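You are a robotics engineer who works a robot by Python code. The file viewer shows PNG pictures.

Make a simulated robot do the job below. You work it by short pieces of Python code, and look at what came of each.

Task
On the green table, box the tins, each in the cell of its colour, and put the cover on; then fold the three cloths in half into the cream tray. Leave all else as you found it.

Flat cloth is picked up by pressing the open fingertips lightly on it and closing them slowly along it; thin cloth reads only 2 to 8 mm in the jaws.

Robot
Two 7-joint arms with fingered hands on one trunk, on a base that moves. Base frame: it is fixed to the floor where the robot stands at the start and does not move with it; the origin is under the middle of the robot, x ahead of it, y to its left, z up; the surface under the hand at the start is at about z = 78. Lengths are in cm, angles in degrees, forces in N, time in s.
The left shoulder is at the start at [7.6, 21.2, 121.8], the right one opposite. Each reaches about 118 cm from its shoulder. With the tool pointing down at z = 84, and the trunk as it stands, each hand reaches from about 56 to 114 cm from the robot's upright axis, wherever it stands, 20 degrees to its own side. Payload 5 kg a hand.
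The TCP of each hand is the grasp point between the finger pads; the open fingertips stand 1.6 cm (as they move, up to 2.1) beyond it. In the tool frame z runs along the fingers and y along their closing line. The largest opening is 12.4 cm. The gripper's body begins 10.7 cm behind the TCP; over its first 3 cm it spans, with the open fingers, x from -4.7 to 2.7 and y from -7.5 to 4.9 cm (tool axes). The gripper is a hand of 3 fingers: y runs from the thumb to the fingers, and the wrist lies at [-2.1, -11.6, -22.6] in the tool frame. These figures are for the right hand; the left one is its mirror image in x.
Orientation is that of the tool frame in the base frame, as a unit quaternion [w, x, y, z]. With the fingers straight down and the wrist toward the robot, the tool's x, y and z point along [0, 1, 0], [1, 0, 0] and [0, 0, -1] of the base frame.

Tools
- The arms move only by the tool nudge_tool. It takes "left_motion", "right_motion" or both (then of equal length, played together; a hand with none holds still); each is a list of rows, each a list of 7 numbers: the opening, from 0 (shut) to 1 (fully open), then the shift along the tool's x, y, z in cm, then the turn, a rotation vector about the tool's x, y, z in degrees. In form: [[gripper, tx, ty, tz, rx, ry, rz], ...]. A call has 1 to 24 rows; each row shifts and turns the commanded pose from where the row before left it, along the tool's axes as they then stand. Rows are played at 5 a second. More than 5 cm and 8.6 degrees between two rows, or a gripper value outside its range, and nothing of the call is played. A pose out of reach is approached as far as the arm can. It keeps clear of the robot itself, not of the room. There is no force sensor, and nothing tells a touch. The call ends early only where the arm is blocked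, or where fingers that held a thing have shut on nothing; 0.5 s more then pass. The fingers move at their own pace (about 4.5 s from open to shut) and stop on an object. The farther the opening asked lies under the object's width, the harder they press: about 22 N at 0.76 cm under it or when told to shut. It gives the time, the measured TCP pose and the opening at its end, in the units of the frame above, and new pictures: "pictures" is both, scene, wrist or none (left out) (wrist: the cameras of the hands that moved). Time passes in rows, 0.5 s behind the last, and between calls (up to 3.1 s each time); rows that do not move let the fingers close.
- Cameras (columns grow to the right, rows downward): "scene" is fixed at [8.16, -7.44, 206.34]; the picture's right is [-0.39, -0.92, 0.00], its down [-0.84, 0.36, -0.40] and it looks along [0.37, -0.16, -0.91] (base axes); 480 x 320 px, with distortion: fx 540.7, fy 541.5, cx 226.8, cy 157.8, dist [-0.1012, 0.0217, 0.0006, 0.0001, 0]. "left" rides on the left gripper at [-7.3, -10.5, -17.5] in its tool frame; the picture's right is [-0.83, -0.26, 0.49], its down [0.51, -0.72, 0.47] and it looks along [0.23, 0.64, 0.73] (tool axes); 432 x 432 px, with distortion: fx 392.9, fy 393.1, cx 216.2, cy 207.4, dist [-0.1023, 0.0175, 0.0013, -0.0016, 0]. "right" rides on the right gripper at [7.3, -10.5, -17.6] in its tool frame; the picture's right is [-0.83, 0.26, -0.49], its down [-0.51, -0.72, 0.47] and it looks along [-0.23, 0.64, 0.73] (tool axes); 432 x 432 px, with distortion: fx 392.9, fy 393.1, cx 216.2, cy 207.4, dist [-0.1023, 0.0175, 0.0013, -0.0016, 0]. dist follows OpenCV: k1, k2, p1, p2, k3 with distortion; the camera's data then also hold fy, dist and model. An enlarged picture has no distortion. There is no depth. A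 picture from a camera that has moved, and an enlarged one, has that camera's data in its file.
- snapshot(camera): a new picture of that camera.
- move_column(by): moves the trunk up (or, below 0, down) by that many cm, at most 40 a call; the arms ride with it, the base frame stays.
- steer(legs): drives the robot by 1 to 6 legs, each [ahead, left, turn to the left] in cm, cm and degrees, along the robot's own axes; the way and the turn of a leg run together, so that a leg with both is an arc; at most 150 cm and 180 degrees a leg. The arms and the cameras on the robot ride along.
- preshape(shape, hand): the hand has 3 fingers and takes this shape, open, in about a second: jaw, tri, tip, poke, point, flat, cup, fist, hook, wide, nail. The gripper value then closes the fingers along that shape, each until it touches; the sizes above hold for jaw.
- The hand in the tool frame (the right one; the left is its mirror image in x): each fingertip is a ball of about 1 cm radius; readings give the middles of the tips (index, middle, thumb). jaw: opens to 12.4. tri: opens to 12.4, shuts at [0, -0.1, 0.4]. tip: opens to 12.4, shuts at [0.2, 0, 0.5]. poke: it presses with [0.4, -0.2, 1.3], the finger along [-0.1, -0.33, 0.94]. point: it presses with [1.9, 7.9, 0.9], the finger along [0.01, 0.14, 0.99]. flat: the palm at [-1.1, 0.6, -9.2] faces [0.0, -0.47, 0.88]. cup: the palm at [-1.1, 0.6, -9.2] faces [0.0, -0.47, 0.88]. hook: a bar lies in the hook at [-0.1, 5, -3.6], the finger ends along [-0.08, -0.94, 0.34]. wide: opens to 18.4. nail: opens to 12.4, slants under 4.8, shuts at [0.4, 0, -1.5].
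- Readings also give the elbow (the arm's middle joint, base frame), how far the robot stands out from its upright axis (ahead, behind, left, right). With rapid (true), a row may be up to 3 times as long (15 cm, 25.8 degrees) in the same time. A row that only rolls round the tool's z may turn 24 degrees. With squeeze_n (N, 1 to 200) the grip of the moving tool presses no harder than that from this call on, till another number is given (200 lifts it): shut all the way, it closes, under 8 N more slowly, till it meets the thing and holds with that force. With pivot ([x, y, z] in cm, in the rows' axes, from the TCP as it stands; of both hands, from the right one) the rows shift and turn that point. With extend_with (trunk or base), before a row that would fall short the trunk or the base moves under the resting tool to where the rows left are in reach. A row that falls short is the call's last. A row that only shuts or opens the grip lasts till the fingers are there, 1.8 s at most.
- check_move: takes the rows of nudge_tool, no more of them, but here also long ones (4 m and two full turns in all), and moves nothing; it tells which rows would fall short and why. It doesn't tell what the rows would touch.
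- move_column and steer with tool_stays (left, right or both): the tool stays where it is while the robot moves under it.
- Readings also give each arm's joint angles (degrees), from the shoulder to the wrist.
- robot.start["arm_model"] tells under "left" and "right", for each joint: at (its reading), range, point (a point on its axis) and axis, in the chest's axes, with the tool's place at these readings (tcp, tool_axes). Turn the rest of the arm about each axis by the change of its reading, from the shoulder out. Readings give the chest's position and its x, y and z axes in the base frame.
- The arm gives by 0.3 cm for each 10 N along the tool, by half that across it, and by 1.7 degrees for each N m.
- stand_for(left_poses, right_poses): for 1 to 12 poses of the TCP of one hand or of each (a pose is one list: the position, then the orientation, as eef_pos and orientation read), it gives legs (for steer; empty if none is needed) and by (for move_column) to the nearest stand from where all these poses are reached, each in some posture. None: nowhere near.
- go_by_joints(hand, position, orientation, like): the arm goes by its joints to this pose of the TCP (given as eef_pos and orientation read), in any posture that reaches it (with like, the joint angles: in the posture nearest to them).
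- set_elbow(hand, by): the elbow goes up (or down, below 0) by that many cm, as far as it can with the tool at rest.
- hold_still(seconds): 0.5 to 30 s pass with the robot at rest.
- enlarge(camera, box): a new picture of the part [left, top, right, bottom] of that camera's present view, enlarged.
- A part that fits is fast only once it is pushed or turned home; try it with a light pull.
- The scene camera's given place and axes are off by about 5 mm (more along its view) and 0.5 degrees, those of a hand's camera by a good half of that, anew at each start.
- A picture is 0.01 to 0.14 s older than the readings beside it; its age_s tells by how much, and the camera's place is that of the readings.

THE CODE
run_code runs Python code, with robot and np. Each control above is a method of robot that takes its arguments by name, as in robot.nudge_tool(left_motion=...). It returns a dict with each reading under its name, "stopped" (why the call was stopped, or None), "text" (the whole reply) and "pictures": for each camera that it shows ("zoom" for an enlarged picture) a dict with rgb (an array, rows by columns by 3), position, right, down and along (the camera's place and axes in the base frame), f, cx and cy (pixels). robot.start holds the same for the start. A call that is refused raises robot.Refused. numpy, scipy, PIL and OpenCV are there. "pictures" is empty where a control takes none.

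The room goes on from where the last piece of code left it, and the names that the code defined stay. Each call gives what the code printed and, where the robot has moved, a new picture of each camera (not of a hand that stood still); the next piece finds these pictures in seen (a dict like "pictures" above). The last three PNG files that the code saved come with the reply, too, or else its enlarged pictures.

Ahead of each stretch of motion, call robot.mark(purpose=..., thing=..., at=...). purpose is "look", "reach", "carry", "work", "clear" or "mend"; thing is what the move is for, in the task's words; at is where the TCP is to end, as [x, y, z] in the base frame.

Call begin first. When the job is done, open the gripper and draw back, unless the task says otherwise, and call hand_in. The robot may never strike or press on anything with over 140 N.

Request:
begin()

```text
The code runs in /workdir/runs/start0.
t: 0.0
left_eef_pos: [63.84, 13.76, 98.61]
left_orientation: [0.003, 0.707, 0.707, 0.001]
left_finger_gap: 12.38
left_shape: jaw
left_fingertips: [[-0.9, 7.09, 0.46], [1.49, 7.17, 0.45], [-0.01, -7.2, 0.28]]
left_joint angles: [87.6, 48.5, -55.1, 131.0, 44.9, -97.3, 65.5]
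left_elbow: [37.7, 55.11, 106.0]
right_eef_pos: [57.44, -39.44, 101.36]
right_orientation: [0.001, 0.71, 0.704, 0.0]
right_finger_gap: 12.38
right_shape: jaw
right_fingertips: [[0.9, 7.03, 0.36], [-1.62, 7.21, 0.52], [-0.03, -7.22, 0.22]]
right_joint angles: [26.2, 111.9, -5.9, 133.1, 66.6, -44.8, 60.5]
right_elbow: [12.0, -65.7, 139.08]
trunk travel left (down, up): [-41.3, 15.1]
robot x, y, heading: [-0.08, -0.31, 0.1]
stands out: [73.0, 27.0, 64.0, 75.0]
chest position: [5.88, 0.0, 122.74]
chest axes: [[0.8762, 0.0, -0.482], [-0.0001, 1.0, 0.0], [0.482, 0.0, 0.8762]]
at 0 s; pictures: scene, right, left
```

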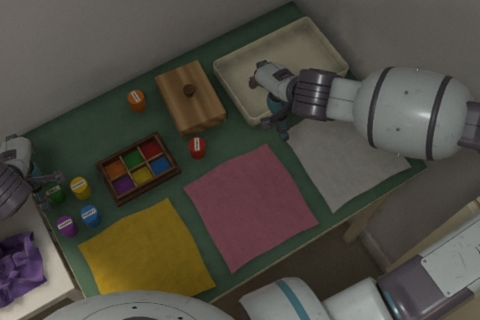

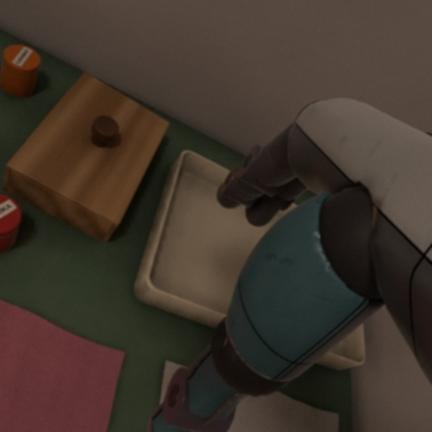

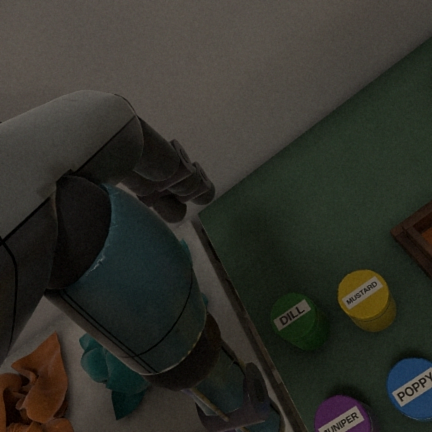

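```python
import cv2, json
from PIL import Image
print(robot.start.keys())
for k,v in robot.start['pictures'].items():
    print(k,{a:(b if a!='rgb' else b.shape) for a,b in v.items()})
print(robot.start['arm_model'])
print(robot.start['text'])
Z={}
def zoom(name,cam,box):
    r=robot.enlarge(camera=cam,box=box)
    p=r['pictures']['zoom']; Z[name]=p
    print(name,{a:(b if a!='rgb' else b.shape) for a,b in p.items()})
    Image.fromarray(p['rgb']).save(name+'.png')
    return p
zoom('a','scene',[20,110,200,250])
zoom('b','scene',[110,40,260,170])
zoom('c','scene',[0,0,480,320])
```

```text
dict_keys(['stopped', 'text', 't', 'left_eef_pos', 'left_orientation', 'left_finger_gap', 'left_shape', 'left_fingertips', 'left_joint angles', 'left_elbow', 'right_eef_pos', 'right_orientation', 'right_finger_gap', 'right_shape', 'right_fingertips', 'right_joint angles', 'right_elbow', 'trunk travel left (down, up)', 'robot x, y, heading', 'stands out', 'chest position', 'chest axes', 'pictures', 'arm_model'])
scene {'position': array([  8.16,  -7.44, 206.34]), 'right': array([-0.3884, -0.9215,  0.    ]), 'down': array([-0.8426,  0.3551, -0.4049]), 'along': array([ 0.3731, -0.1573, -0.9144]), 'f': 540.7, 'cx': 226.8, 'cy': 157.8, 'fy': 541.5, 'dist': array([-1.012e-01,  2.170e-02,  6.000e-04,  1.000e-04,  0.000e+00]), 'model': 'radial', 'age_s': 0.087, 'rgb': (320, 480, 3)}
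right {'position': array([ 46.96, -32.08, 118.87]), 'right': array([ 0.2554, -0.831 ,  0.4942]), 'down': array([-0.724 , -0.5032, -0.4719]), 'along': array([ 0.6408, -0.2374, -0.7301]), 'f': 392.9, 'cx': 216.2, 'cy': 207.4, 'fy': 393.1, 'dist': array([-0.1023,  0.0175,  0.0013, -0.0016,  0.    ]), 'model': 'radial', 'age_s': 0.094, 'rgb': (432, 432, 3)}
left {'position': array([ 53.21,   6.54, 116.14]), 'right': array([-0.2578, -0.8323, -0.4908]), 'down': array([-0.7189,  0.5045, -0.4781]), 'along': array([ 0.6455,  0.2296, -0.7284]), 'f': 392.9, 'cx': 216.2, 'cy': 207.4, 'fy': 393.1, 'dist': array([-0.1023,  0.0175,  0.0013, -0.0016,  0.    ]), 'model': 'radial', 'age_s': 0.092, 'rgb': (432, 432, 3)}
{'left': {'at': [87.59, 48.5, -55.1, 131.0, 44.89, -97.34, 65.53], 'range': [[-66.0, 170.0], [-23.0, 147.0], [-147.0, 147.0], [2.0, 144.0], [-164.0, 164.0], [-115.0, 115.0], [-172.0, 172.0]], 'point': [[2.0, 12.79, 0.0], [2.0, 21.17, 0.0], [11.5, 31.92, -0.4], [35.96, 55.05, 0.63], [39.92, 43.06, 7.91], [41.34, 15.99, 20.83], [46.37, 15.97, 18.61]], 'axis': [[0.0, -1.0, 0.0], [0.0421, 0.0, 0.9991], [-0.662, -0.749, 0.0279], [0.3936, -0.3791, -0.8375], [-0.0471, 0.9015, -0.4302], [-0.3691, -0.4159, -0.8311], [-0.9146, 0.0035, 0.4044]], 'slides': [False, False, False, False, False, False, False], 'tcp': [62.43, 13.76, 6.78], 'tool_axes': [[0.0025, 1.0, -0.003], [0.8734, -0.0007, 0.487], [0.487, -0.0039, -0.8734]]}, 'right': {'at': [26.17, 111.91, -5.91, 133.14, 66.61, -44.79, 60.45], 'range': [[-66.0, 170.0], [-23.0, 147.0], [-147.0, 147.0], [2.0, 144.0], [-164.0, 164.0], [-115.0, 115.0], [-172.0, 172.0]], 'point': [[2.0, -12.8, 0.0], [2.0, -21.17, 0.0], [-0.36, -34.49, 4.8], [-2.51, -65.7, 17.29], [10.58, -59.65, 19.43], [34.44, -41.44, 20.29], [39.46, -41.48, 18.04]], 'axis':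 [[0.0, -1.0, 0.0], [-0.8975, 0.0, -0.441], [-0.1645, -0.9278, 0.3348], [-0.3145, 0.3711, 0.8737], [0.7946, 0.6064, 0.0285], [0.3517, -0.4981, 0.7926], [0.9126, -0.0062, -0.4088]], 'slides': [False, False, False, False, False, False, False], 'tcp': [55.48, -39.44, 6.13], 'tool_axes': [[0.008, 1.0, 0.0027], [0.8757, -0.0083, 0.4828], [0.4828, -0.0015, -0.8757]]}}
t: 0.0
left_eef_pos: [63.84, 13.76, 98.61]
left_orientation: [0.003, 0.707, 0.707, 0.001]
left_finger_gap: 12.38
left_shape: jaw
left_fingertips: [[-0.9, 7.09, 0.46], [1.49, 7.17, 0.45], [-0.01, -7.2, 0.28]]
left_joint angles: [87.6, 48.5, -55.1, 131.0, 44.9, -97.3, 65.5]
left_elbow: [37.7, 55.11, 106.0]
right_eef_pos: [57.44, -39.44, 101.36]
right_orientation: [0.001, 0.71, 0.704, 0.0]
right_finger_gap: 12.38
right_shape: jaw
right_fingertips: [[0.9, 7.03, 0.36], [-1.62, 7.21, 0.52], [-0.03, -7.22, 0.22]]
right_joint angles: [26.2, 111.9, -5.9, 133.1, 66.6, -44.8, 60.5]
right_elbow: [12.0, -65.7, 139.08]
trunk travel left (down, up): [-41.3, 15.1]
robot x, y, heading: [-0.08, -0.31, 0.1]
stands out: [73.0, 27.0, 64.0, 75.0]
chest position: [5.88, 0.0, 122.74]
chest axes: [[0.8762, 0.0, -0.482], [-0.0001, 1.0, 0.0], [0.482, 0.0, 0.8762]]
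a {'position': array([  8.16,  -7.44, 206.34]), 'right': array([-0.3884, -0.9215,  0.    ]), 'down': array([-0.8426,  0.3551, -0.4049]), 'along': array([ 0.3731, -0.1573, -0.9144]), 'f': 1216.6, 'cx': 506.9, 'cy': 109.1, 'age_s': 0.087, 'rgb': (320, 480, 3)}
b {'position': array([  8.16,  -7.44, 206.34]), 'right': array([-0.3884, -0.9215,  0.    ]), 'down': array([-0.8426,  0.3551, -0.4049]), 'along': array([ 0.3731, -0.1573, -0.9144]), 'f': 1319.8, 'cx': 343.1, 'cy': 290.0, 'age_s': 0.087, 'rgb': (320, 480, 3)}
c {'position': array([  8.16,  -7.44, 206.34]), 'right': array([-0.3884, -0.9215,  0.    ]), 'down': array([-0.8426,  0.3551, -0.4049]), 'along': array([ 0.3731, -0.1573, -0.9144]), 'f': 525.0, 'cx': 226.2, 'cy': 157.8, 'age_s': 0.087, 'rgb': (320, 480, 3)}
at 0 s; pictures: a.png, b.png, c.png
```

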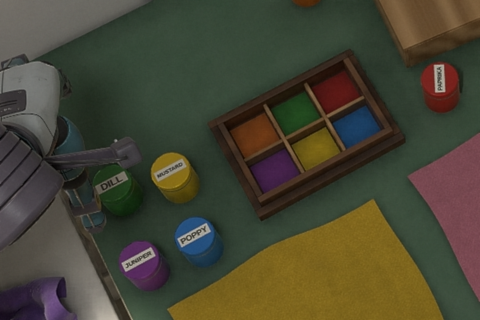

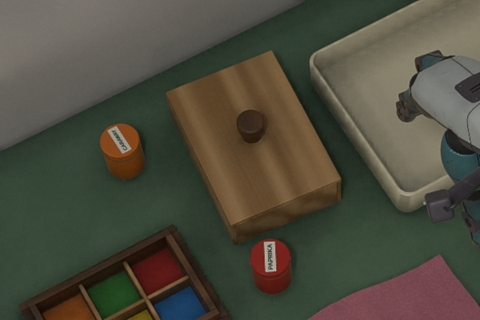

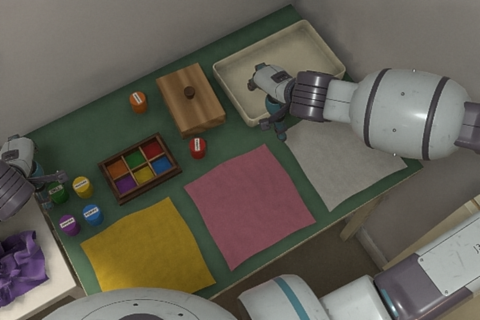

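```python
from scipy.spatial.transform import Rotation as R
def ray(p,u,v):
    if 'dist' in p:
        K=np.array([[p['f'],0,p['cx']],[0,p['fy'],p['cy']],[0,0,1]])
        x,y=cv2.undistortPoints(np.array([[[u,v]]],float),K,np.array(p['dist']))[0,0]
    else:
        x,y=(u-p['cx'])/p['f'],(v-p['cy'])/p['f']
    d=p['along']+x*p['right']+y*p['down']
    return np.array(p['position']),d/np.linalg.norm(d)
def onz(p,u,v,z):
    o,d=ray(p,u,v); return o+d*(z-o[2])/d[2]
def proj(p,P):
    P=np.atleast_2d(np.array(P,float))-p['position']
    c=np.stack([P@p['right'],P@p['down'],P@p['along']],1)
    if 'dist' in p:
        K=np.array([[p['f'],0,p['cx']],[0,p['fy'],p['cy']],[0,0,1]])
        return cv2.projectPoints(c,np.zeros(3),np.zeros(3),K,np.array(p['dist']))[0][:,0]
    return np.stack([p['cx']+p['f']*c[:,0]/c[:,2],p['cy']+p['f']*c[:,1]/c[:,2]],1)
def tri(obs):
    A=np.zeros((3,3));b=np.zeros(3);rs=[]
    for p,u,v in obs:
        o,d=ray(p,u,v);M=np.eye(3)-np.outer(d,d);A+=M;b+=M@o;rs.append((o,M))
    X=np.linalg.solve(A,b)
    return X,[float(np.linalg.norm(M@(X-o))) for o,M in rs]
def show(p,name,s=2,gain=1.0,pts=None,lines=None,grid=True):
    im=np.clip(p['rgb'].astype(float)*gain,0,255).astype(np.uint8)
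    im=cv2.resize(im,None,fx=s,fy=s,interpolation=cv2.INTER_CUBIC)
    f=lambda q:(int(round((q[0]+.5)*s-.5)),int(round((q[1]+.5)*s-.5)))
    if pts is not None:
        for q in proj(p,pts): cv2.circle(im,f(q),2,(0,255,255),-1)
    if lines is not None:
        for L in lines:
            q=proj(p,L)
            for a,b in zip(q[:-1],q[1:]): cv2.line(im,f(a),f(b),(0,255,255),1,cv2.LINE_AA)
    Image.fromarray(im).save(name+'.png')
def zoom(name,cam,box,s=2,gain=1.3):
    r=robot.enlarge(camera=cam,box=box)
    p=r['pictures']['zoom']; Z[name]=p
    show(p,name,s,gain)
    return p
S0=robot.start['pictures']
zoom('box','scene',[90,130,195,210])
zoom('tins','scene',[30,170,135,245])
zoom('cover','scene',[120,55,245,165])
```

```text
at 0 s; pictures: box.png, tins.png, cover.png
```

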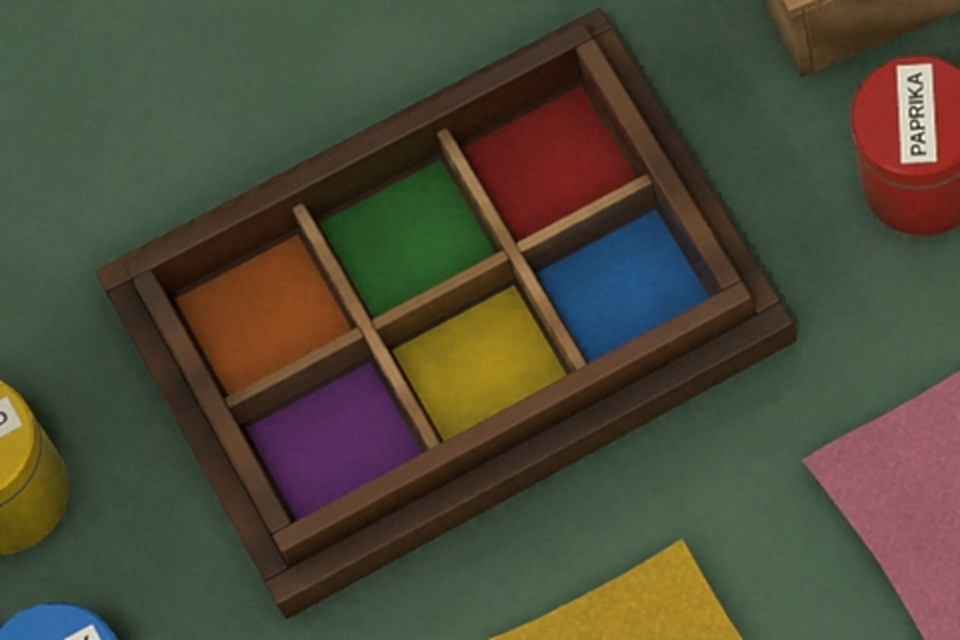

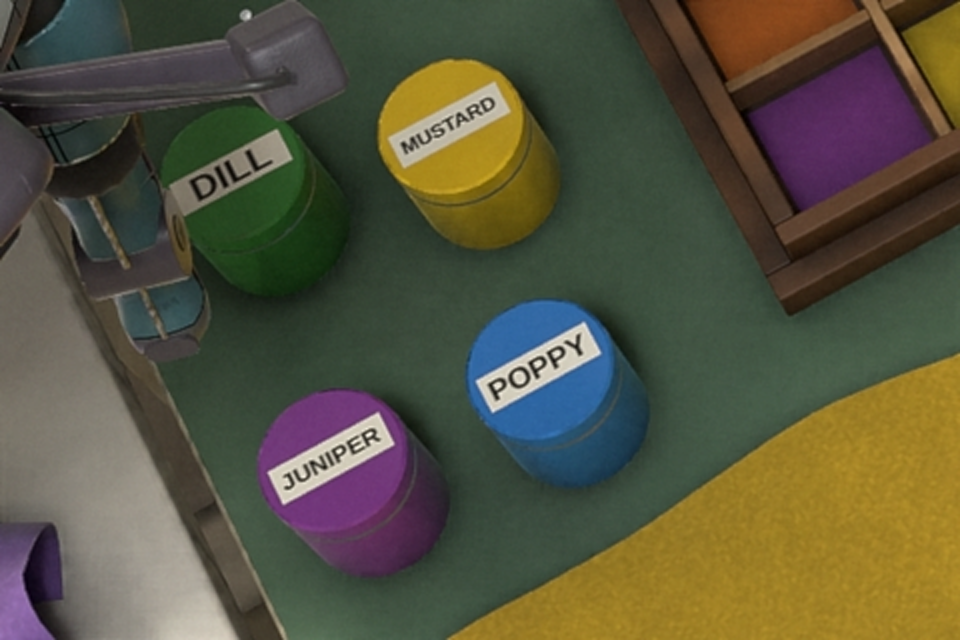

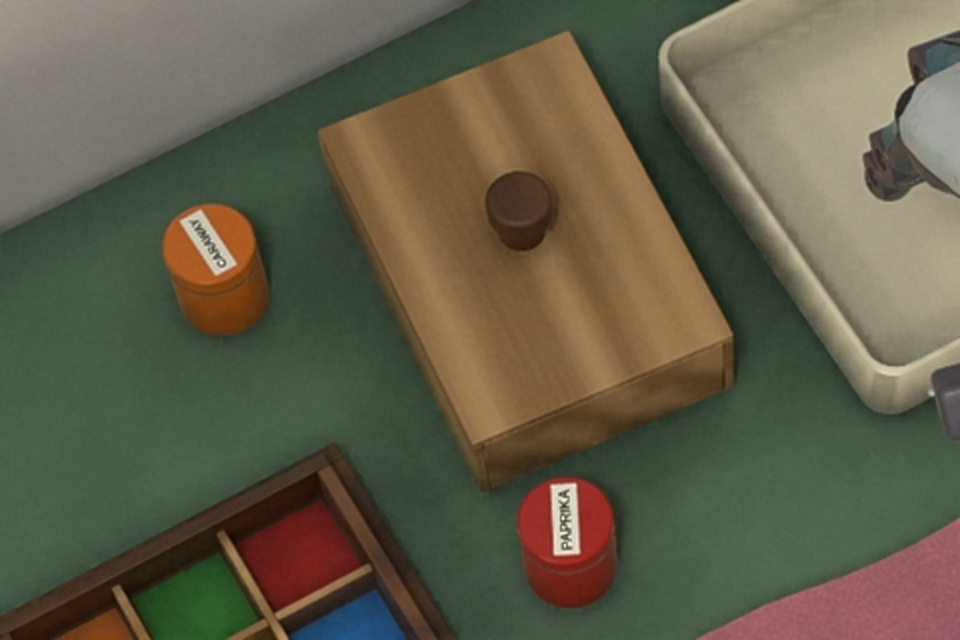

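```python
zoom('Lt','left',[250,240,432,432],s=2,gain=2.0)
zoom('Rc','right',[0,30,220,260],s=2,gain=1.6)
zoom('Rall','right',[0,0,432,432],s=2,gain=1.6)
for k in ['Lt','Rc','Rall']: print(Z[k]['rgb'].shape,Z[k]['f'],Z[k]['cx'],Z[k]['cy'])
```

```text
(432, 432, 3) 819.9 -60.8 -68.2
(432, 432, 3) 703.5 416.0 335.2
(432, 432, 3) 367.8 215.2 207.5
at 0 s; pictures: Lt.png, Rc.png, Rall.png
```

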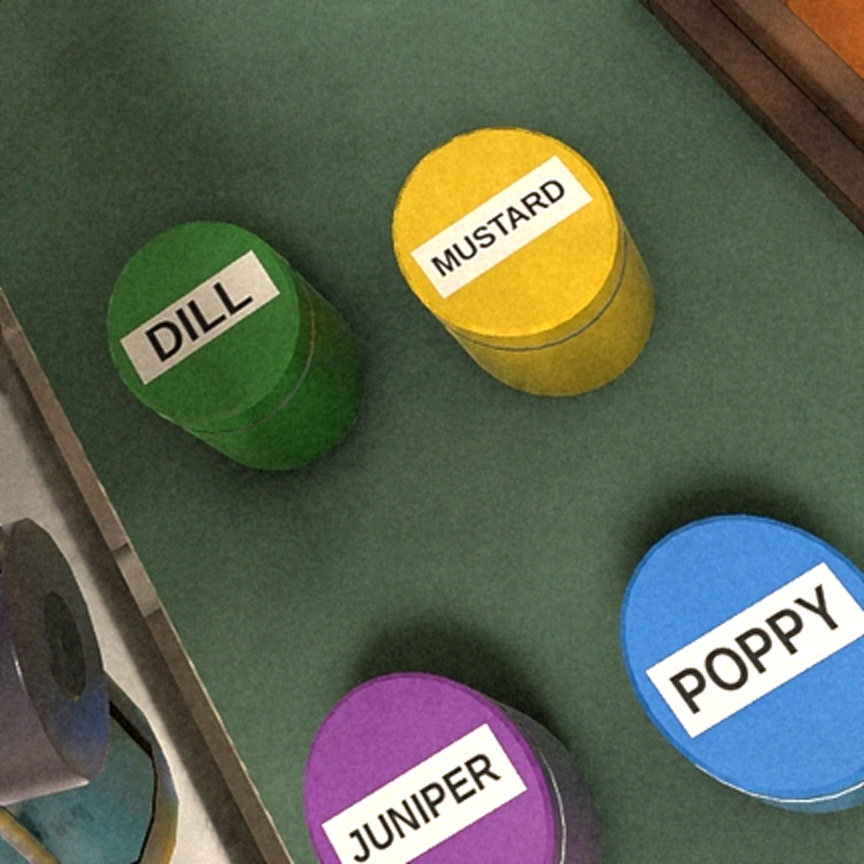

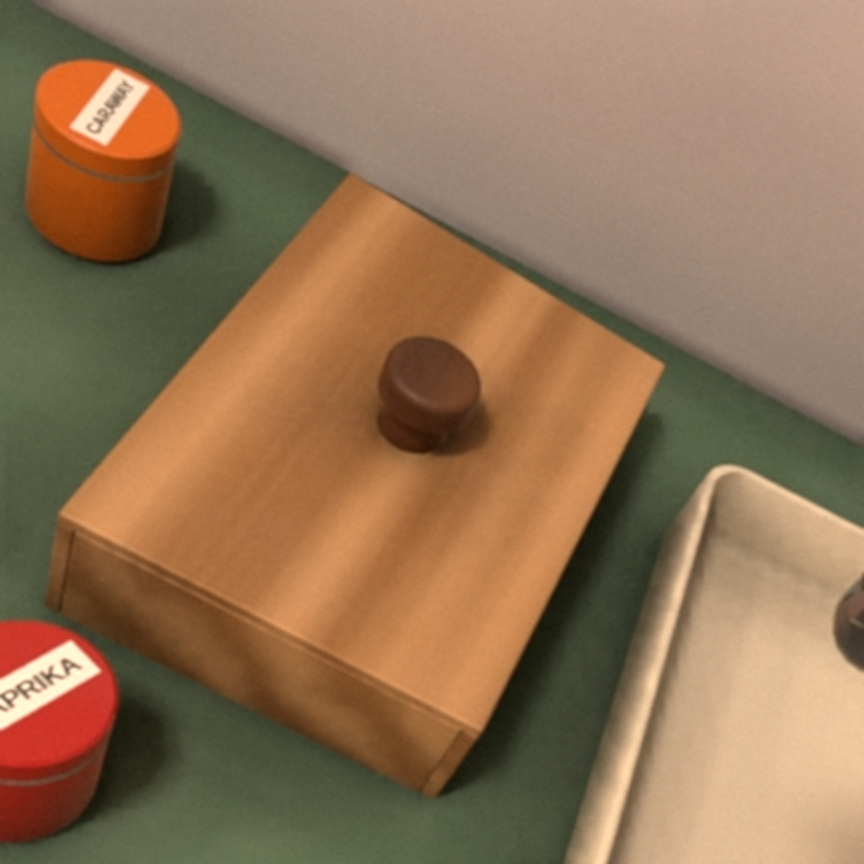

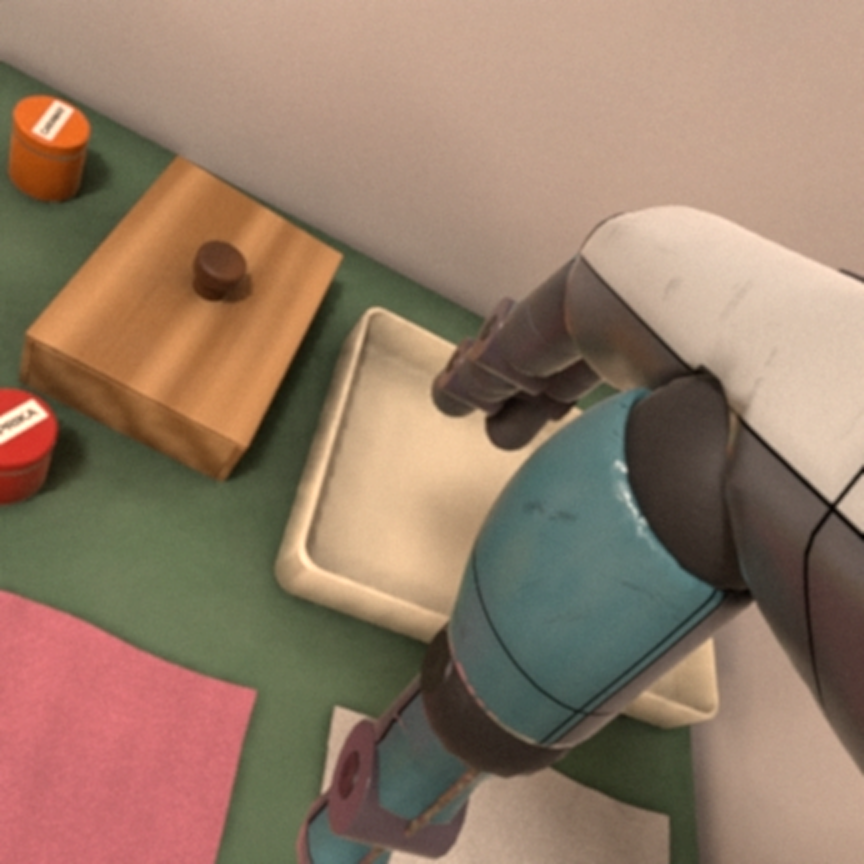

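```python
def O(name,U,V,s=2): return (Z[name],(U+.5)/s-.5,(V+.5)/s-.5)
np.set_printoptions(precision=2,suppress=True)
T={
'yellow':[O('tins',451,126),O('Lt',503,228)],
'green':[O('tins',230,173),O('Lt',201,319)],
'blue':[O('tins',539,369),O('Lt',757,648)],
'purple':[O('tins',331,459),O('Lt',426,807)],
'orange':[O('cover',209,243),O('Rc',109,107)],
'red':[O('cover',565,520),O('Rall',8,428)],
'knob':[O('cover',518,199),O('Rc',431,376)],
'c_fl':[O('cover',318,131),O('Rc',350,175)],
'c_fr':[O('cover',569,31),O('Rc',665,367)],
'c_nr':[O('cover',733,335),O('Rc',481,732)],
'c_nl':[O('cover',476,445),O('Rc',60,516)],
'c_nrb':[O('cover',734,385),O('Rc',436,798)],
'c_nlb':[O('cover',481,491),O('Rc',46,604)],
}
for k,o in T.items():
    X,e=tri(o);print(k,X,np.round(e,2))
```

```text
yellow [64.4   7.31 86.51] [0.08 0.08]
green [67.72 14.21 81.34] [0.21 0.21]
blue [57.45  7.32 84.19] [0.13 0.13]
purple [57.3  13.46 83.66] [0.19 0.19]
orange [ 85.33 -13.39  80.85] [0.11 0.11]
red [ 65.46 -23.39  80.68] [0.45 0.45]
knob [ 81.16 -27.16  82.28] [0.1 0.1]
c_fl [ 89.64 -20.21  80.16] [0.01 0.01]
c_fr [ 90.93 -33.6   79.33] [0.22 0.22]
c_nr [ 73.62 -34.7   76.46] [0.19 0.19]
c_nl [ 70.72 -21.04  80.54] [0.3 0.3]
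c_nrb [ 73.48 -34.73  71.4 ] [0.3 0.3]
c_nlb [ 70.92 -20.99  75.34] [0.36 0.36]
at 0 s; pictures: none, as the robot has not moved
```

```python
zoom('cl_y','scene',[65,185,235,315])
zoom('cl_p','scene',[165,135,335,280])
zoom('tray','scene',[200,5,440,220])
for zt in (75,78):
    print('zt',zt)
    for k,(U,V) in dict(nl=(285,618),nr=(796,338)).items(): print('boxbottom',k,onz(*O('box',U,V),zt))
    for k,(U,V) in dict(nl=(481,491),nr=(734,385)).items(): print('coverbottom',k,onz(*O('cover',U,V),zt))
    for k,(U,V) in dict(nl=(46,604),nr=(436,798)).items(): print('coverbottom R',k,onz(*O('Rc',U,V),zt))
```

```text
zt 75
boxbottom nl [59.81  1.08 75.  ]
boxbottom nr [ 62.52 -17.5   75.  ]
coverbottom nl [ 71.48 -21.09  75.  ]
coverbottom nr [ 72.04 -34.13  75.  ]
coverbottom R nl [ 70.7  -20.89  75.  ]
coverbottom R nr [ 71.18 -34.42  75.  ]
zt 78
boxbottom nl [58.63  0.88 78.  ]
boxbottom nr [ 61.28 -17.27  78.  ]
coverbottom nl [ 70.04 -20.78  78.  ]
coverbottom nr [ 70.58 -33.52  78.  ]
coverbottom R nl [ 69.08 -21.65  78.  ]
coverbottom R nr [ 69.52 -34.26  78.  ]
at 0 s; pictures: cl_y.png, cl_p.png, tray.png
```

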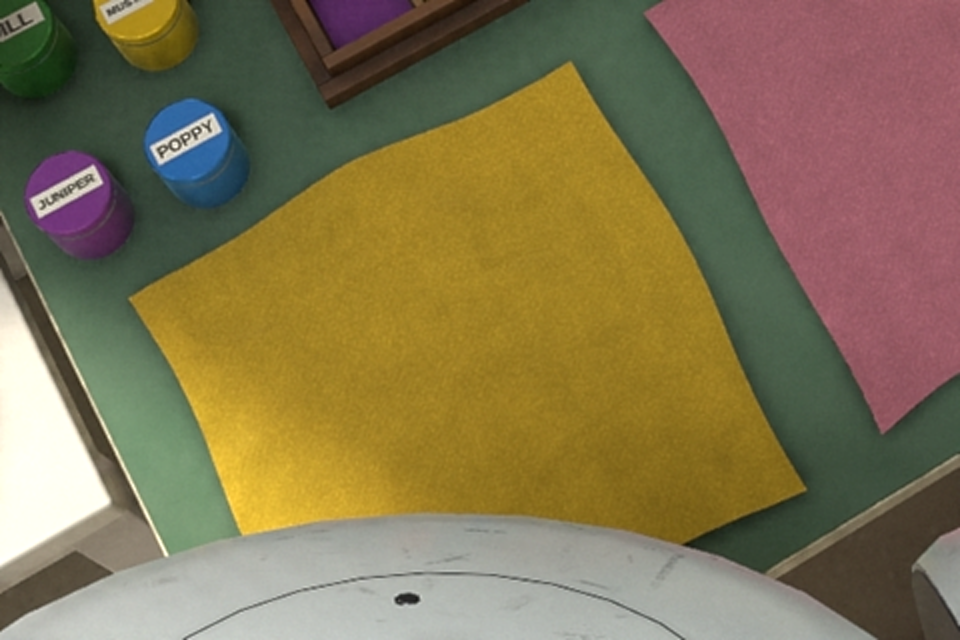

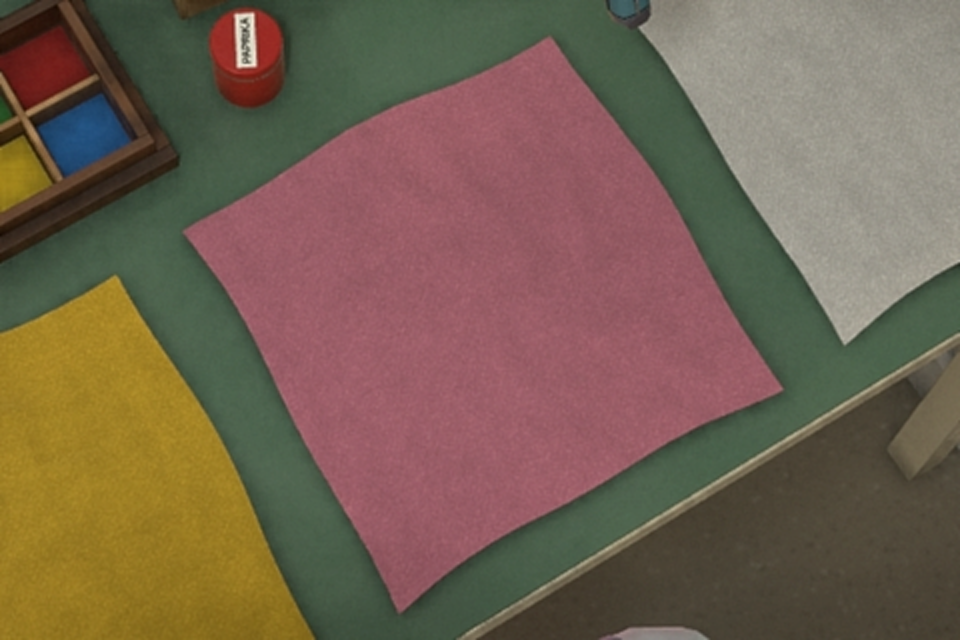

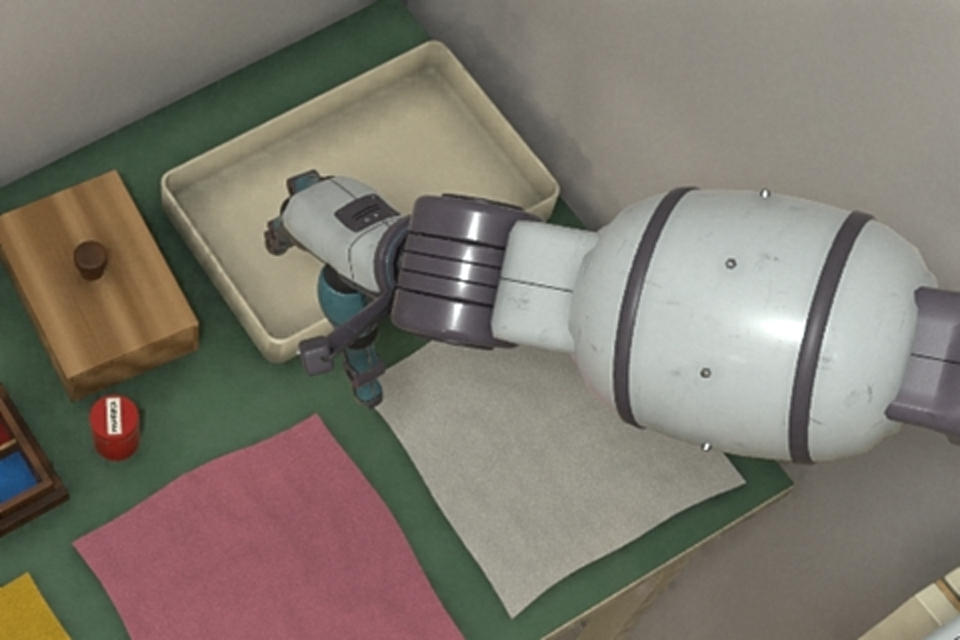

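```python
zt=78
for k,(U,V) in dict(fl=(129,299),fr=(571,62),nr=(806,490),edge=(768,574),edge2=(955,457),ledge=(5,225),ledge2=(165,552)).items(): print('yellow',k,onz(*O('cl_y',U,V),zt))
for k,(U,V) in dict(fl=(183,232),fr=(551,37),nr=(783,390),nl=(400,613)).items(): print('pink',k,onz(*O('cl_p',U,V),zt))
print('pink fr R',onz(*O('Rall',256,690),zt),'grey fl R',onz(*O('Rall',334,706),zt),'grey fr R',onz(*O('Rall',668,816),zt))
for k,(U,V) in dict(nl=(512,618),nr=(746,483),tcorner=(794,484),tfar=(402,0)).items(): print('grey',k,onz(*O('tray',U,V),zt))
for k,(U,V) in dict(fl=(160,178),fr=(438,38),nr=(563,190),nl=(272,345)).items(): print('tray top',k,onz(*O('tray',U,V),zt+4))
for k,(U,V) in dict(fl=(370,303),nr=(720,716),nl=(292,566)).items(): print('tray top R',k,onz(*O('Rall',U,V),zt+4))
# vertical edge heights
def height(name,bot,top,zt):
    B=onz(*O(name,*bot),zt); o,d=ray(*O(name,*top))
    t=((B-o)[:2]@d[:2])/(d[:2]@d[:2]); X=o+t*d
    return B,X
print(height('cover',(481,491),(476,445),zt),height('cover',(734,385),(733,335),zt),height('Rc',(436,798),(481,732),zt),height('Rc',(46,604),(60,516),zt))
print('box',height('box',(285,618),(266,581),zt),height('box',(796,338),(786,305),zt))
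```

```text
yellow fl [53.01 13.28 78.  ]
yellow fr [ 56.21 -11.49  78.  ]
yellow nr [ 31.08 -14.36  78.  ]
yellow edge [ 28.1  -11.16  78.  ]
yellow edge2 [ 29.73 -21.68  78.  ]
yellow ledge [59.14 17.99 78.  ]
yellow ledge2 [40.34 15.22 78.  ]
pink fl [ 57.24 -15.95  78.  ]
pink fr [ 60.33 -40.73  78.  ]
pink nr [ 35.31 -43.61  78.  ]
pink nl [ 32.16 -18.89  78.  ]
pink fr R [ 59.33 -41.17  78.  ] grey fl R [ 60.34 -45.68  78.  ] grey fr R [ 63.2  -70.55  78.  ]
grey nl [ 36.38 -48.04  78.  ]
grey nr [ 39.46 -72.86  78.  ]
grey tcorner [ 37.73 -76.71  78.  ]
grey tfar [ 99.54 -68.18  78.  ]
tray top fl [ 86.65 -36.31  82.  ]
tray top fr [ 91.12 -67.5   82.  ]
tray top nr [ 70.83 -70.43  82.  ]
tray top nl [ 66.44 -38.82  82.  ]
tray top R fl [ 85.49 -36.92  82.  ]
tray top R nr [ 69.5  -71.02  82.  ]
tray top R nl [ 64.77 -39.43  82.  ]
(array([ 70.04, -20.78,  78.  ]), array([ 70.01, -20.9 ,  82.61])) (array([ 70.58, -33.52,  78.  ]), array([ 70.6 , -33.48,  82.8 ])) (array([ 69.52, -34.26,  78.  ]), array([ 69.52, -34.22,  82.72])) (array([ 69.08, -21.65,  78.  ]), array([ 69.07, -21.63,  82.7 ]))
box (array([58.63,  0.88, 78.  ]), array([58.64,  0.83, 81.44])) (array([ 61.28, -17.27,  78.  ]), array([ 61.3 , -17.17,  80.8 ]))
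at 0 s; pictures: none, as the robot has not moved
```

```python
from scipy.optimize import least_squares
print(height('tins',(489,184),(451,126),zt),height('tins',(579,423),(539,369),zt),height('tins',(379,512),(331,459),zt))
print(height('Lt',(558,302),(503,228),zt),height('Lt',(274,377),(201,319),zt))
for h in (83,83.5):
  for k in ['yellow','green','blue','purple','orange','red']:
    print(h,k,[onz(*o,h)[:2] for o in T[k]])
def circ(c,z,r,n=40): 
    a=np.linspace(0,2*np.pi,n); return np.stack([c[0]+r*np.cos(a),c[1]+r*np.sin(a),np.full(n,z)],1)
h=83.0;r=2.1
for nm,i in (('tins',0),('Lt',1)):
    L=[]
    for k in ['yellow','green','blue','purple']:
        c=onz(*T[k][i],h);L+=[circ(c,h,r),circ(c,zt,r)]
    show(Z[nm],nm+'_o',2,1.5,lines=L)
```

```text
(array([66.08,  7.88, 78.  ]), array([66.1 ,  7.82, 82.75])) (array([57.84,  7.6 , 78.  ]), array([57.85,  7.58, 83.08])) (array([57.52, 13.78, 78.  ]), array([57.53, 13.73, 83.19]))
(array([65.69,  7.25, 78.  ]), array([65.69,  7.34, 83.28])) (array([66.94, 13.69, 78.  ]), array([66.94, 13.69, 82.9 ]))
83 yellow [array([65.98,  7.79]), array([65.8 ,  7.34])]
83 green [array([67.06, 14.1 ]), array([66.9 , 13.67])]
83 blue [array([57.88,  7.59]), array([57.66,  7.22])]
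83 purple [array([57.61, 13.76]), array([57.36, 13.41])]
83 orange [array([ 84.12, -13.35]), array([ 83.03, -14.41])]
83 red [array([ 64.89, -23.13]), array([ 63.86, -23.95])]
83.5 yellow [array([65.75,  7.72]), array([65.61,  7.33])]
83.5 green [array([66.82, 14.01]), array([66.69, 13.57])]
83.5 blue [array([57.68,  7.53]), array([57.59,  7.21])]
83.5 purple [array([57.41, 13.68]), array([57.3 , 13.31])]
83.5 orange [array([ 83.81, -13.32]), array([ 82.53, -14.66])]
83.5 red [array([ 64.66, -23.07]), array([ 63.63, -24.06])]
at 0 s; pictures: tins_o.png, Lt_o.png
```

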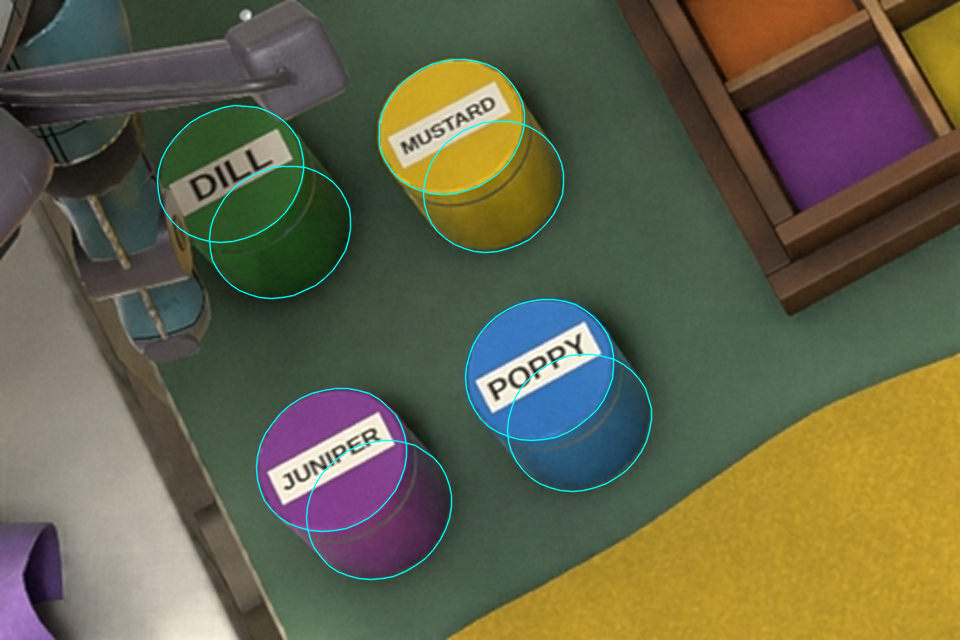

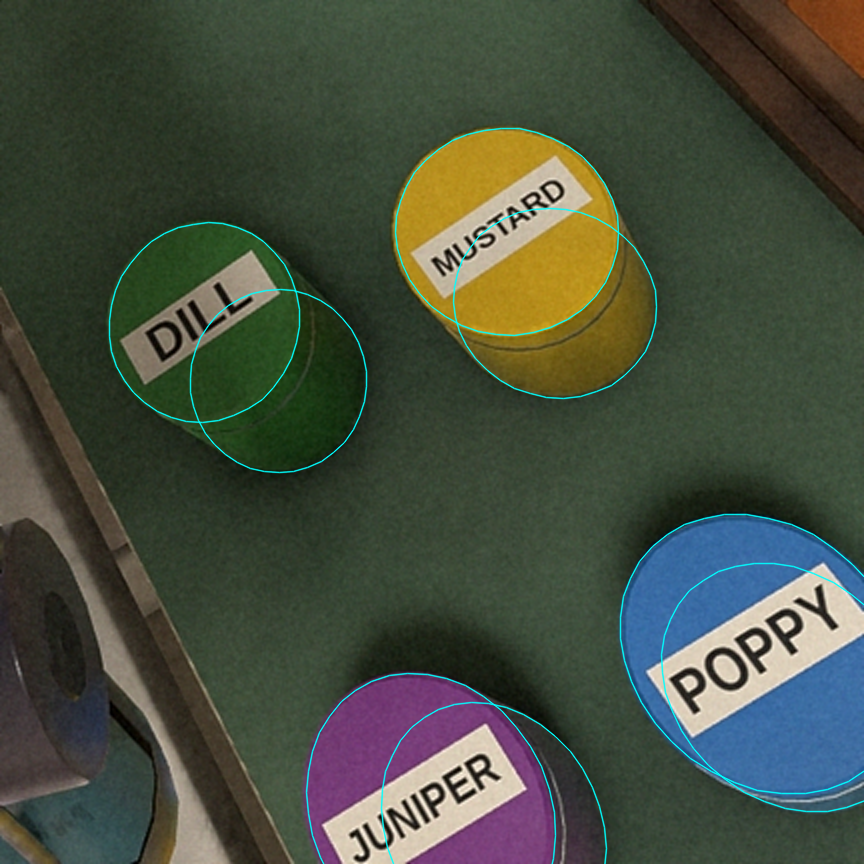

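```python
zoom('boxL','scene',[90,150,150,210],s=3,gain=2.2)
zoom('boxR','scene',[132,128,192,188],s=3,gain=2.2)
zoom('Lb','left',[360,180,432,300],s=2,gain=3.0)
```

```text
at 0 s; pictures: boxL.png, boxR.png, Lb.png
```

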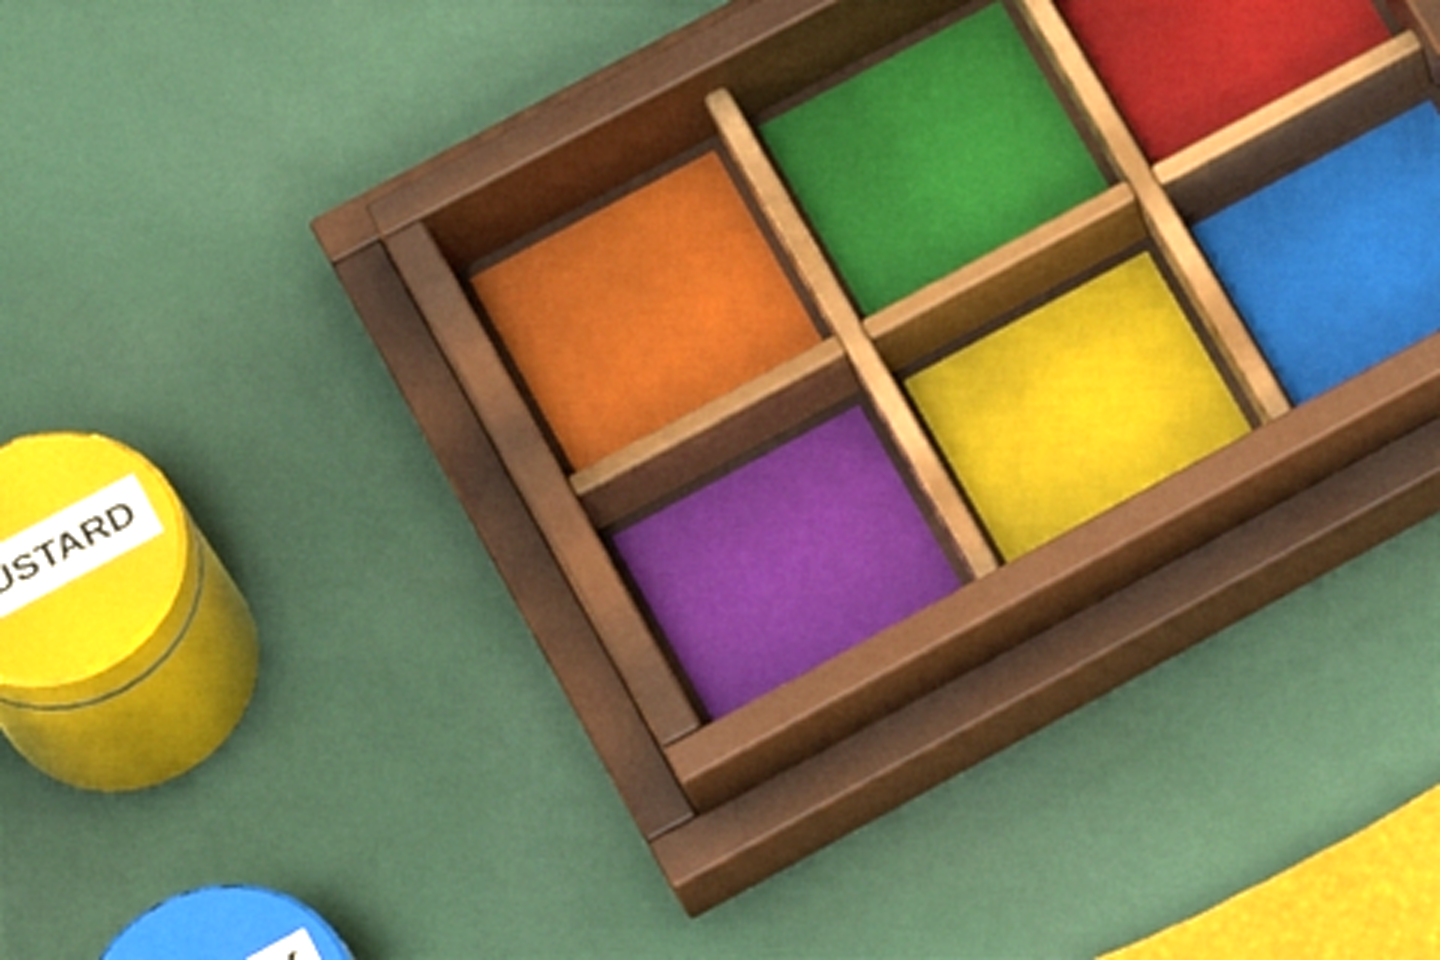

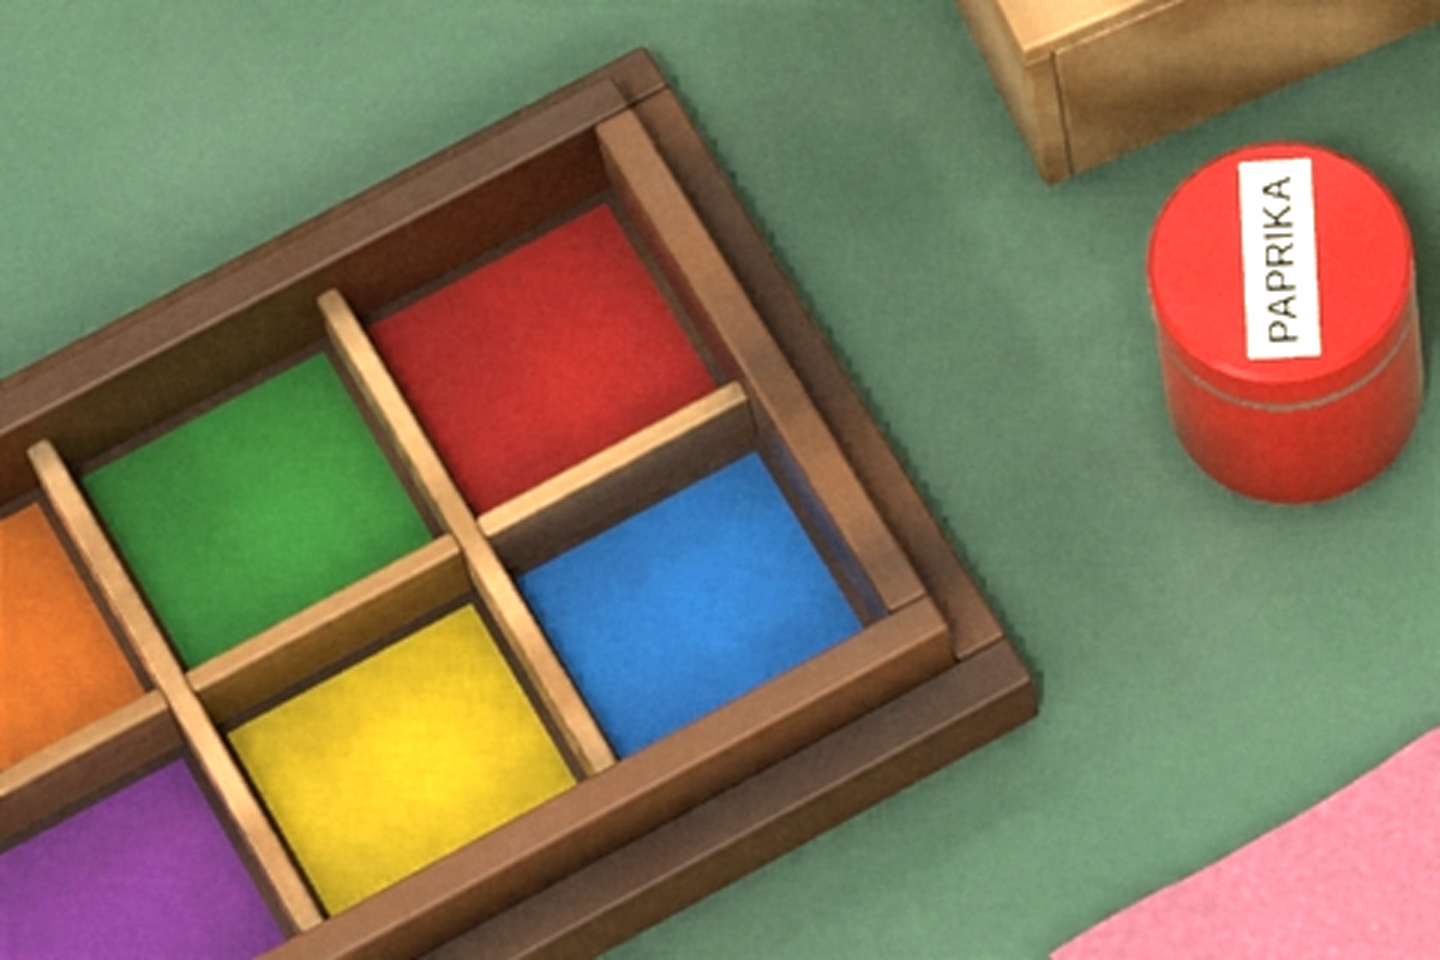

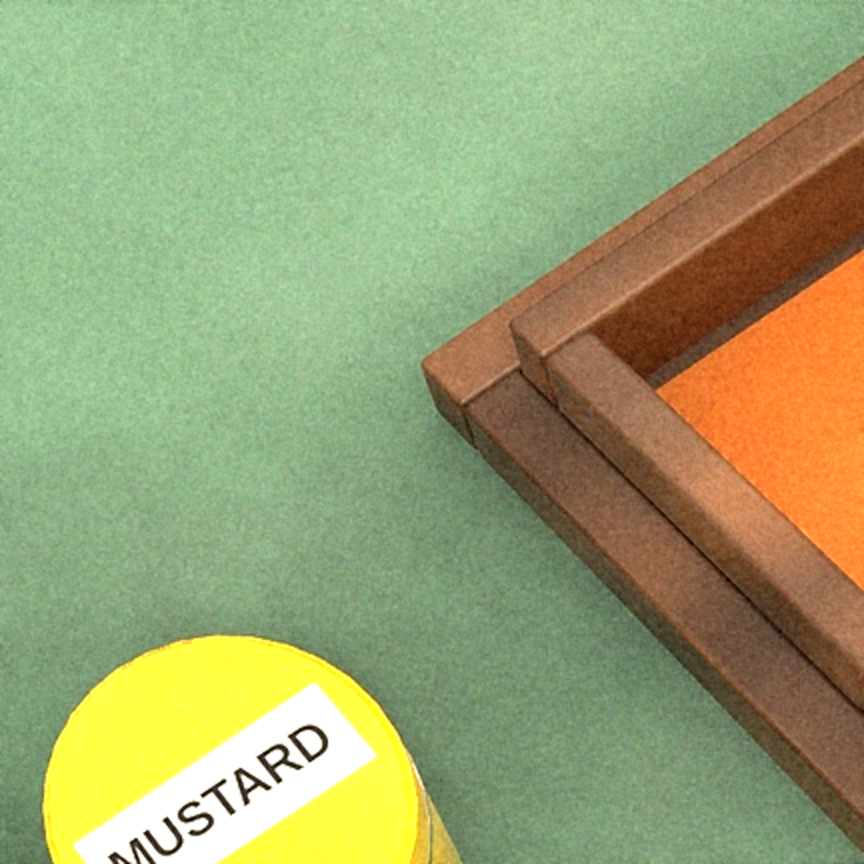

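```python
def boxpts(q):
    cx,cy,yaw,A,B,hl,a2,b2,hr,t,p,hd,hf,s=q
    # local: (b forward, a left, z)
    P={'l_fl':(B,A,hl),'l_nl':(-B,A,hl),'b_nl':(-B,A,0),'r_fl':(b2,a2,hr),'r_nl':(-b2,a2,hr),'rb_nl':(-b2,a2,hl),
    'i_fl':(b2-t,a2-t,hr),'i_nl':(-b2+t,a2-t,hr),'d_l':(0,p/2,hd),'d_r':(0,-p/2,hd),
    'o_fl':(p/2+s,p+s,hf),'o_fr':(p/2+s,p-s,hf),'p_fl':(-p/2+s,p+s,hf),'p_fr':(-p/2+s,p-s,hf),'y_fl':(-p/2+s,s,hf),'y_fr':(-p/2+s,-s,hf),'g_fl':(p/2+s,s,hf),
    'l_fr':(B,-A,hl),'l_nr':(-B,-A,hl),'b_nr':(-B,-A,0),'r_fr':(b2,-a2,hr),'r_nr':(-b2,-a2,hr),'rb_nr':(-b2,-a2,hl),'i_fr':(b2-t,-a2+t,hr),'i_nr':(-b2+t,-a2+t,hr),
    'rd_fl':(p/2+s,-p+s,hf),'rd_fr':(p/2+s,-p-s,hf),'bl_fl':(-p/2+s,-p+s,hf),'bl_fr':(-p/2+s,-p-s,hf),'b_fl':(B,A,0),'b_fr':(B,-A,0),'g_fr':(p/2+s,-s,hf)}
    Rz=R.from_euler('z',yaw,degrees=True).as_matrix()
    return {k:Rz@np.array(v)+[cx,cy,78] for k,v in P.items()}
obsL=dict(l_fl=(311,222),l_nl=(674,886),b_nl=(694,918),r_fl=(366,202),r_nl=(683,785),rb_nl=(695,813),i_fl=(421,221),i_nl=(702,727),d_l=(851,333),d_r=(1143,181),o_fl=(470,278),o_fr=(712,152),p_fl=(613,537),p_fr=(861,406),y_fl=(905,378),y_fr=(1147,252),g_fl=(761,127))
obsR=dict(l_fr=(643,46),l_nr=(1031,680),b_nr=(1038,712),r_fr=(612,78),r_nr=(947,626),rb_nr=(955,659),i_fr=(596,126),i_nr=(891,611),rd_fl=(370,328),rd_fr=(607,205),bl_fl=(517,579),bl_fr=(756,452),d_l=(176,690),d_r=(467,534))
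def res(q):
    P=boxpts(q);r=[]
    for nm,ob in (('boxL',obsL),('boxR',obsR)):
        for k,(U,V) in ob.items():
            r+=list(proj(Z[nm],P[k])[0]-O(nm,U,V,3)[1:])
    return r
q0=[66.5,-7.5,8,9.3,6.6,1.8,8.5,5.8,3.5,.8,5.2,3,.6,2.2]
sol=least_squares(res,q0);qb=sol.x
print(dict(zip('cx,cy,yaw,A,B,hl,a2,b2,hr,t,p,hd,hf,s'.split(','),qb.round(2))),np.abs(sol.fun).max(),np.std(sol.fun))
P=boxpts(qb)
print('left cam ledge fl',onz(*O('Lb',421,362),P['l_fl'][2]),P['l_fl'],'rim',onz(*O('Lb',510,322),P['r_fl'][2]),P['r_fl'])
for nm,pts in (('cover',[(318,131),(569,31),(733,335),(476,445)]),('Rc',[(350,175),(665,367),(481,732),(60,516)])):
    C=np.array([onz(*O(nm,*u),82.7) for u in pts]);print(C[:,:2],C.mean(0),np.linalg.norm(C-np.roll(C,1,0),axis=1))
    d=(C[0]+C[1]-C[2]-C[3]);print(np.degrees(np.arctan2(d[1],d[0])))
    cen=C.mean(0)
    o,d=ray(*O(nm,*({'cover':(518,199),'Rc':(431,376)}[nm])));t=((cen-o)[:2]@d[:2])/(d[:2]@d[:2]);print('knob top',o+t*d)
```

```text
{'cx': np.float64(66.4), 'cy': np.float64(-7.26), 'yaw': np.float64(8.15), 'A': np.float64(9.14), 'B': np.float64(6.56), 'hl': np.float64(1.47), 'a2': np.float64(8.28), 'b2': np.float64(5.65), 'hr': np.float64(2.84), 't': np.float64(0.67), 'p': np.float64(5.2), 'hd': np.float64(2.13), 'hf': np.float64(0.56), 's': np.float64(2.18)} 1.4860672931851866 0.45108539909013895
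left cam ledge fl [71.41  2.19 79.47] [71.6   2.72 79.47] rim [70.65  1.16 80.84] [70.82  1.74 80.84]
[[ 88.01 -19.95]
 [ 88.61 -32.69]
 [ 70.65 -33.51]
 [ 69.97 -20.89]] [ 79.31 -26.76  82.7 ] [18.06 12.75 17.99 12.63]
2.780161851026645
knob top [ 79.32 -26.71  85.55]
[[ 86.84 -20.98]
 [ 87.33 -33.65]
 [ 69.54 -34.22]
 [ 69.07 -21.63]] [ 78.19 -27.62  82.7 ] [17.78 12.67 17.8  12.59]
1.9599350214455344
knob top [ 78.18 -27.52  85.37]
at 0 s; pictures: none, as the robot has not moved
```

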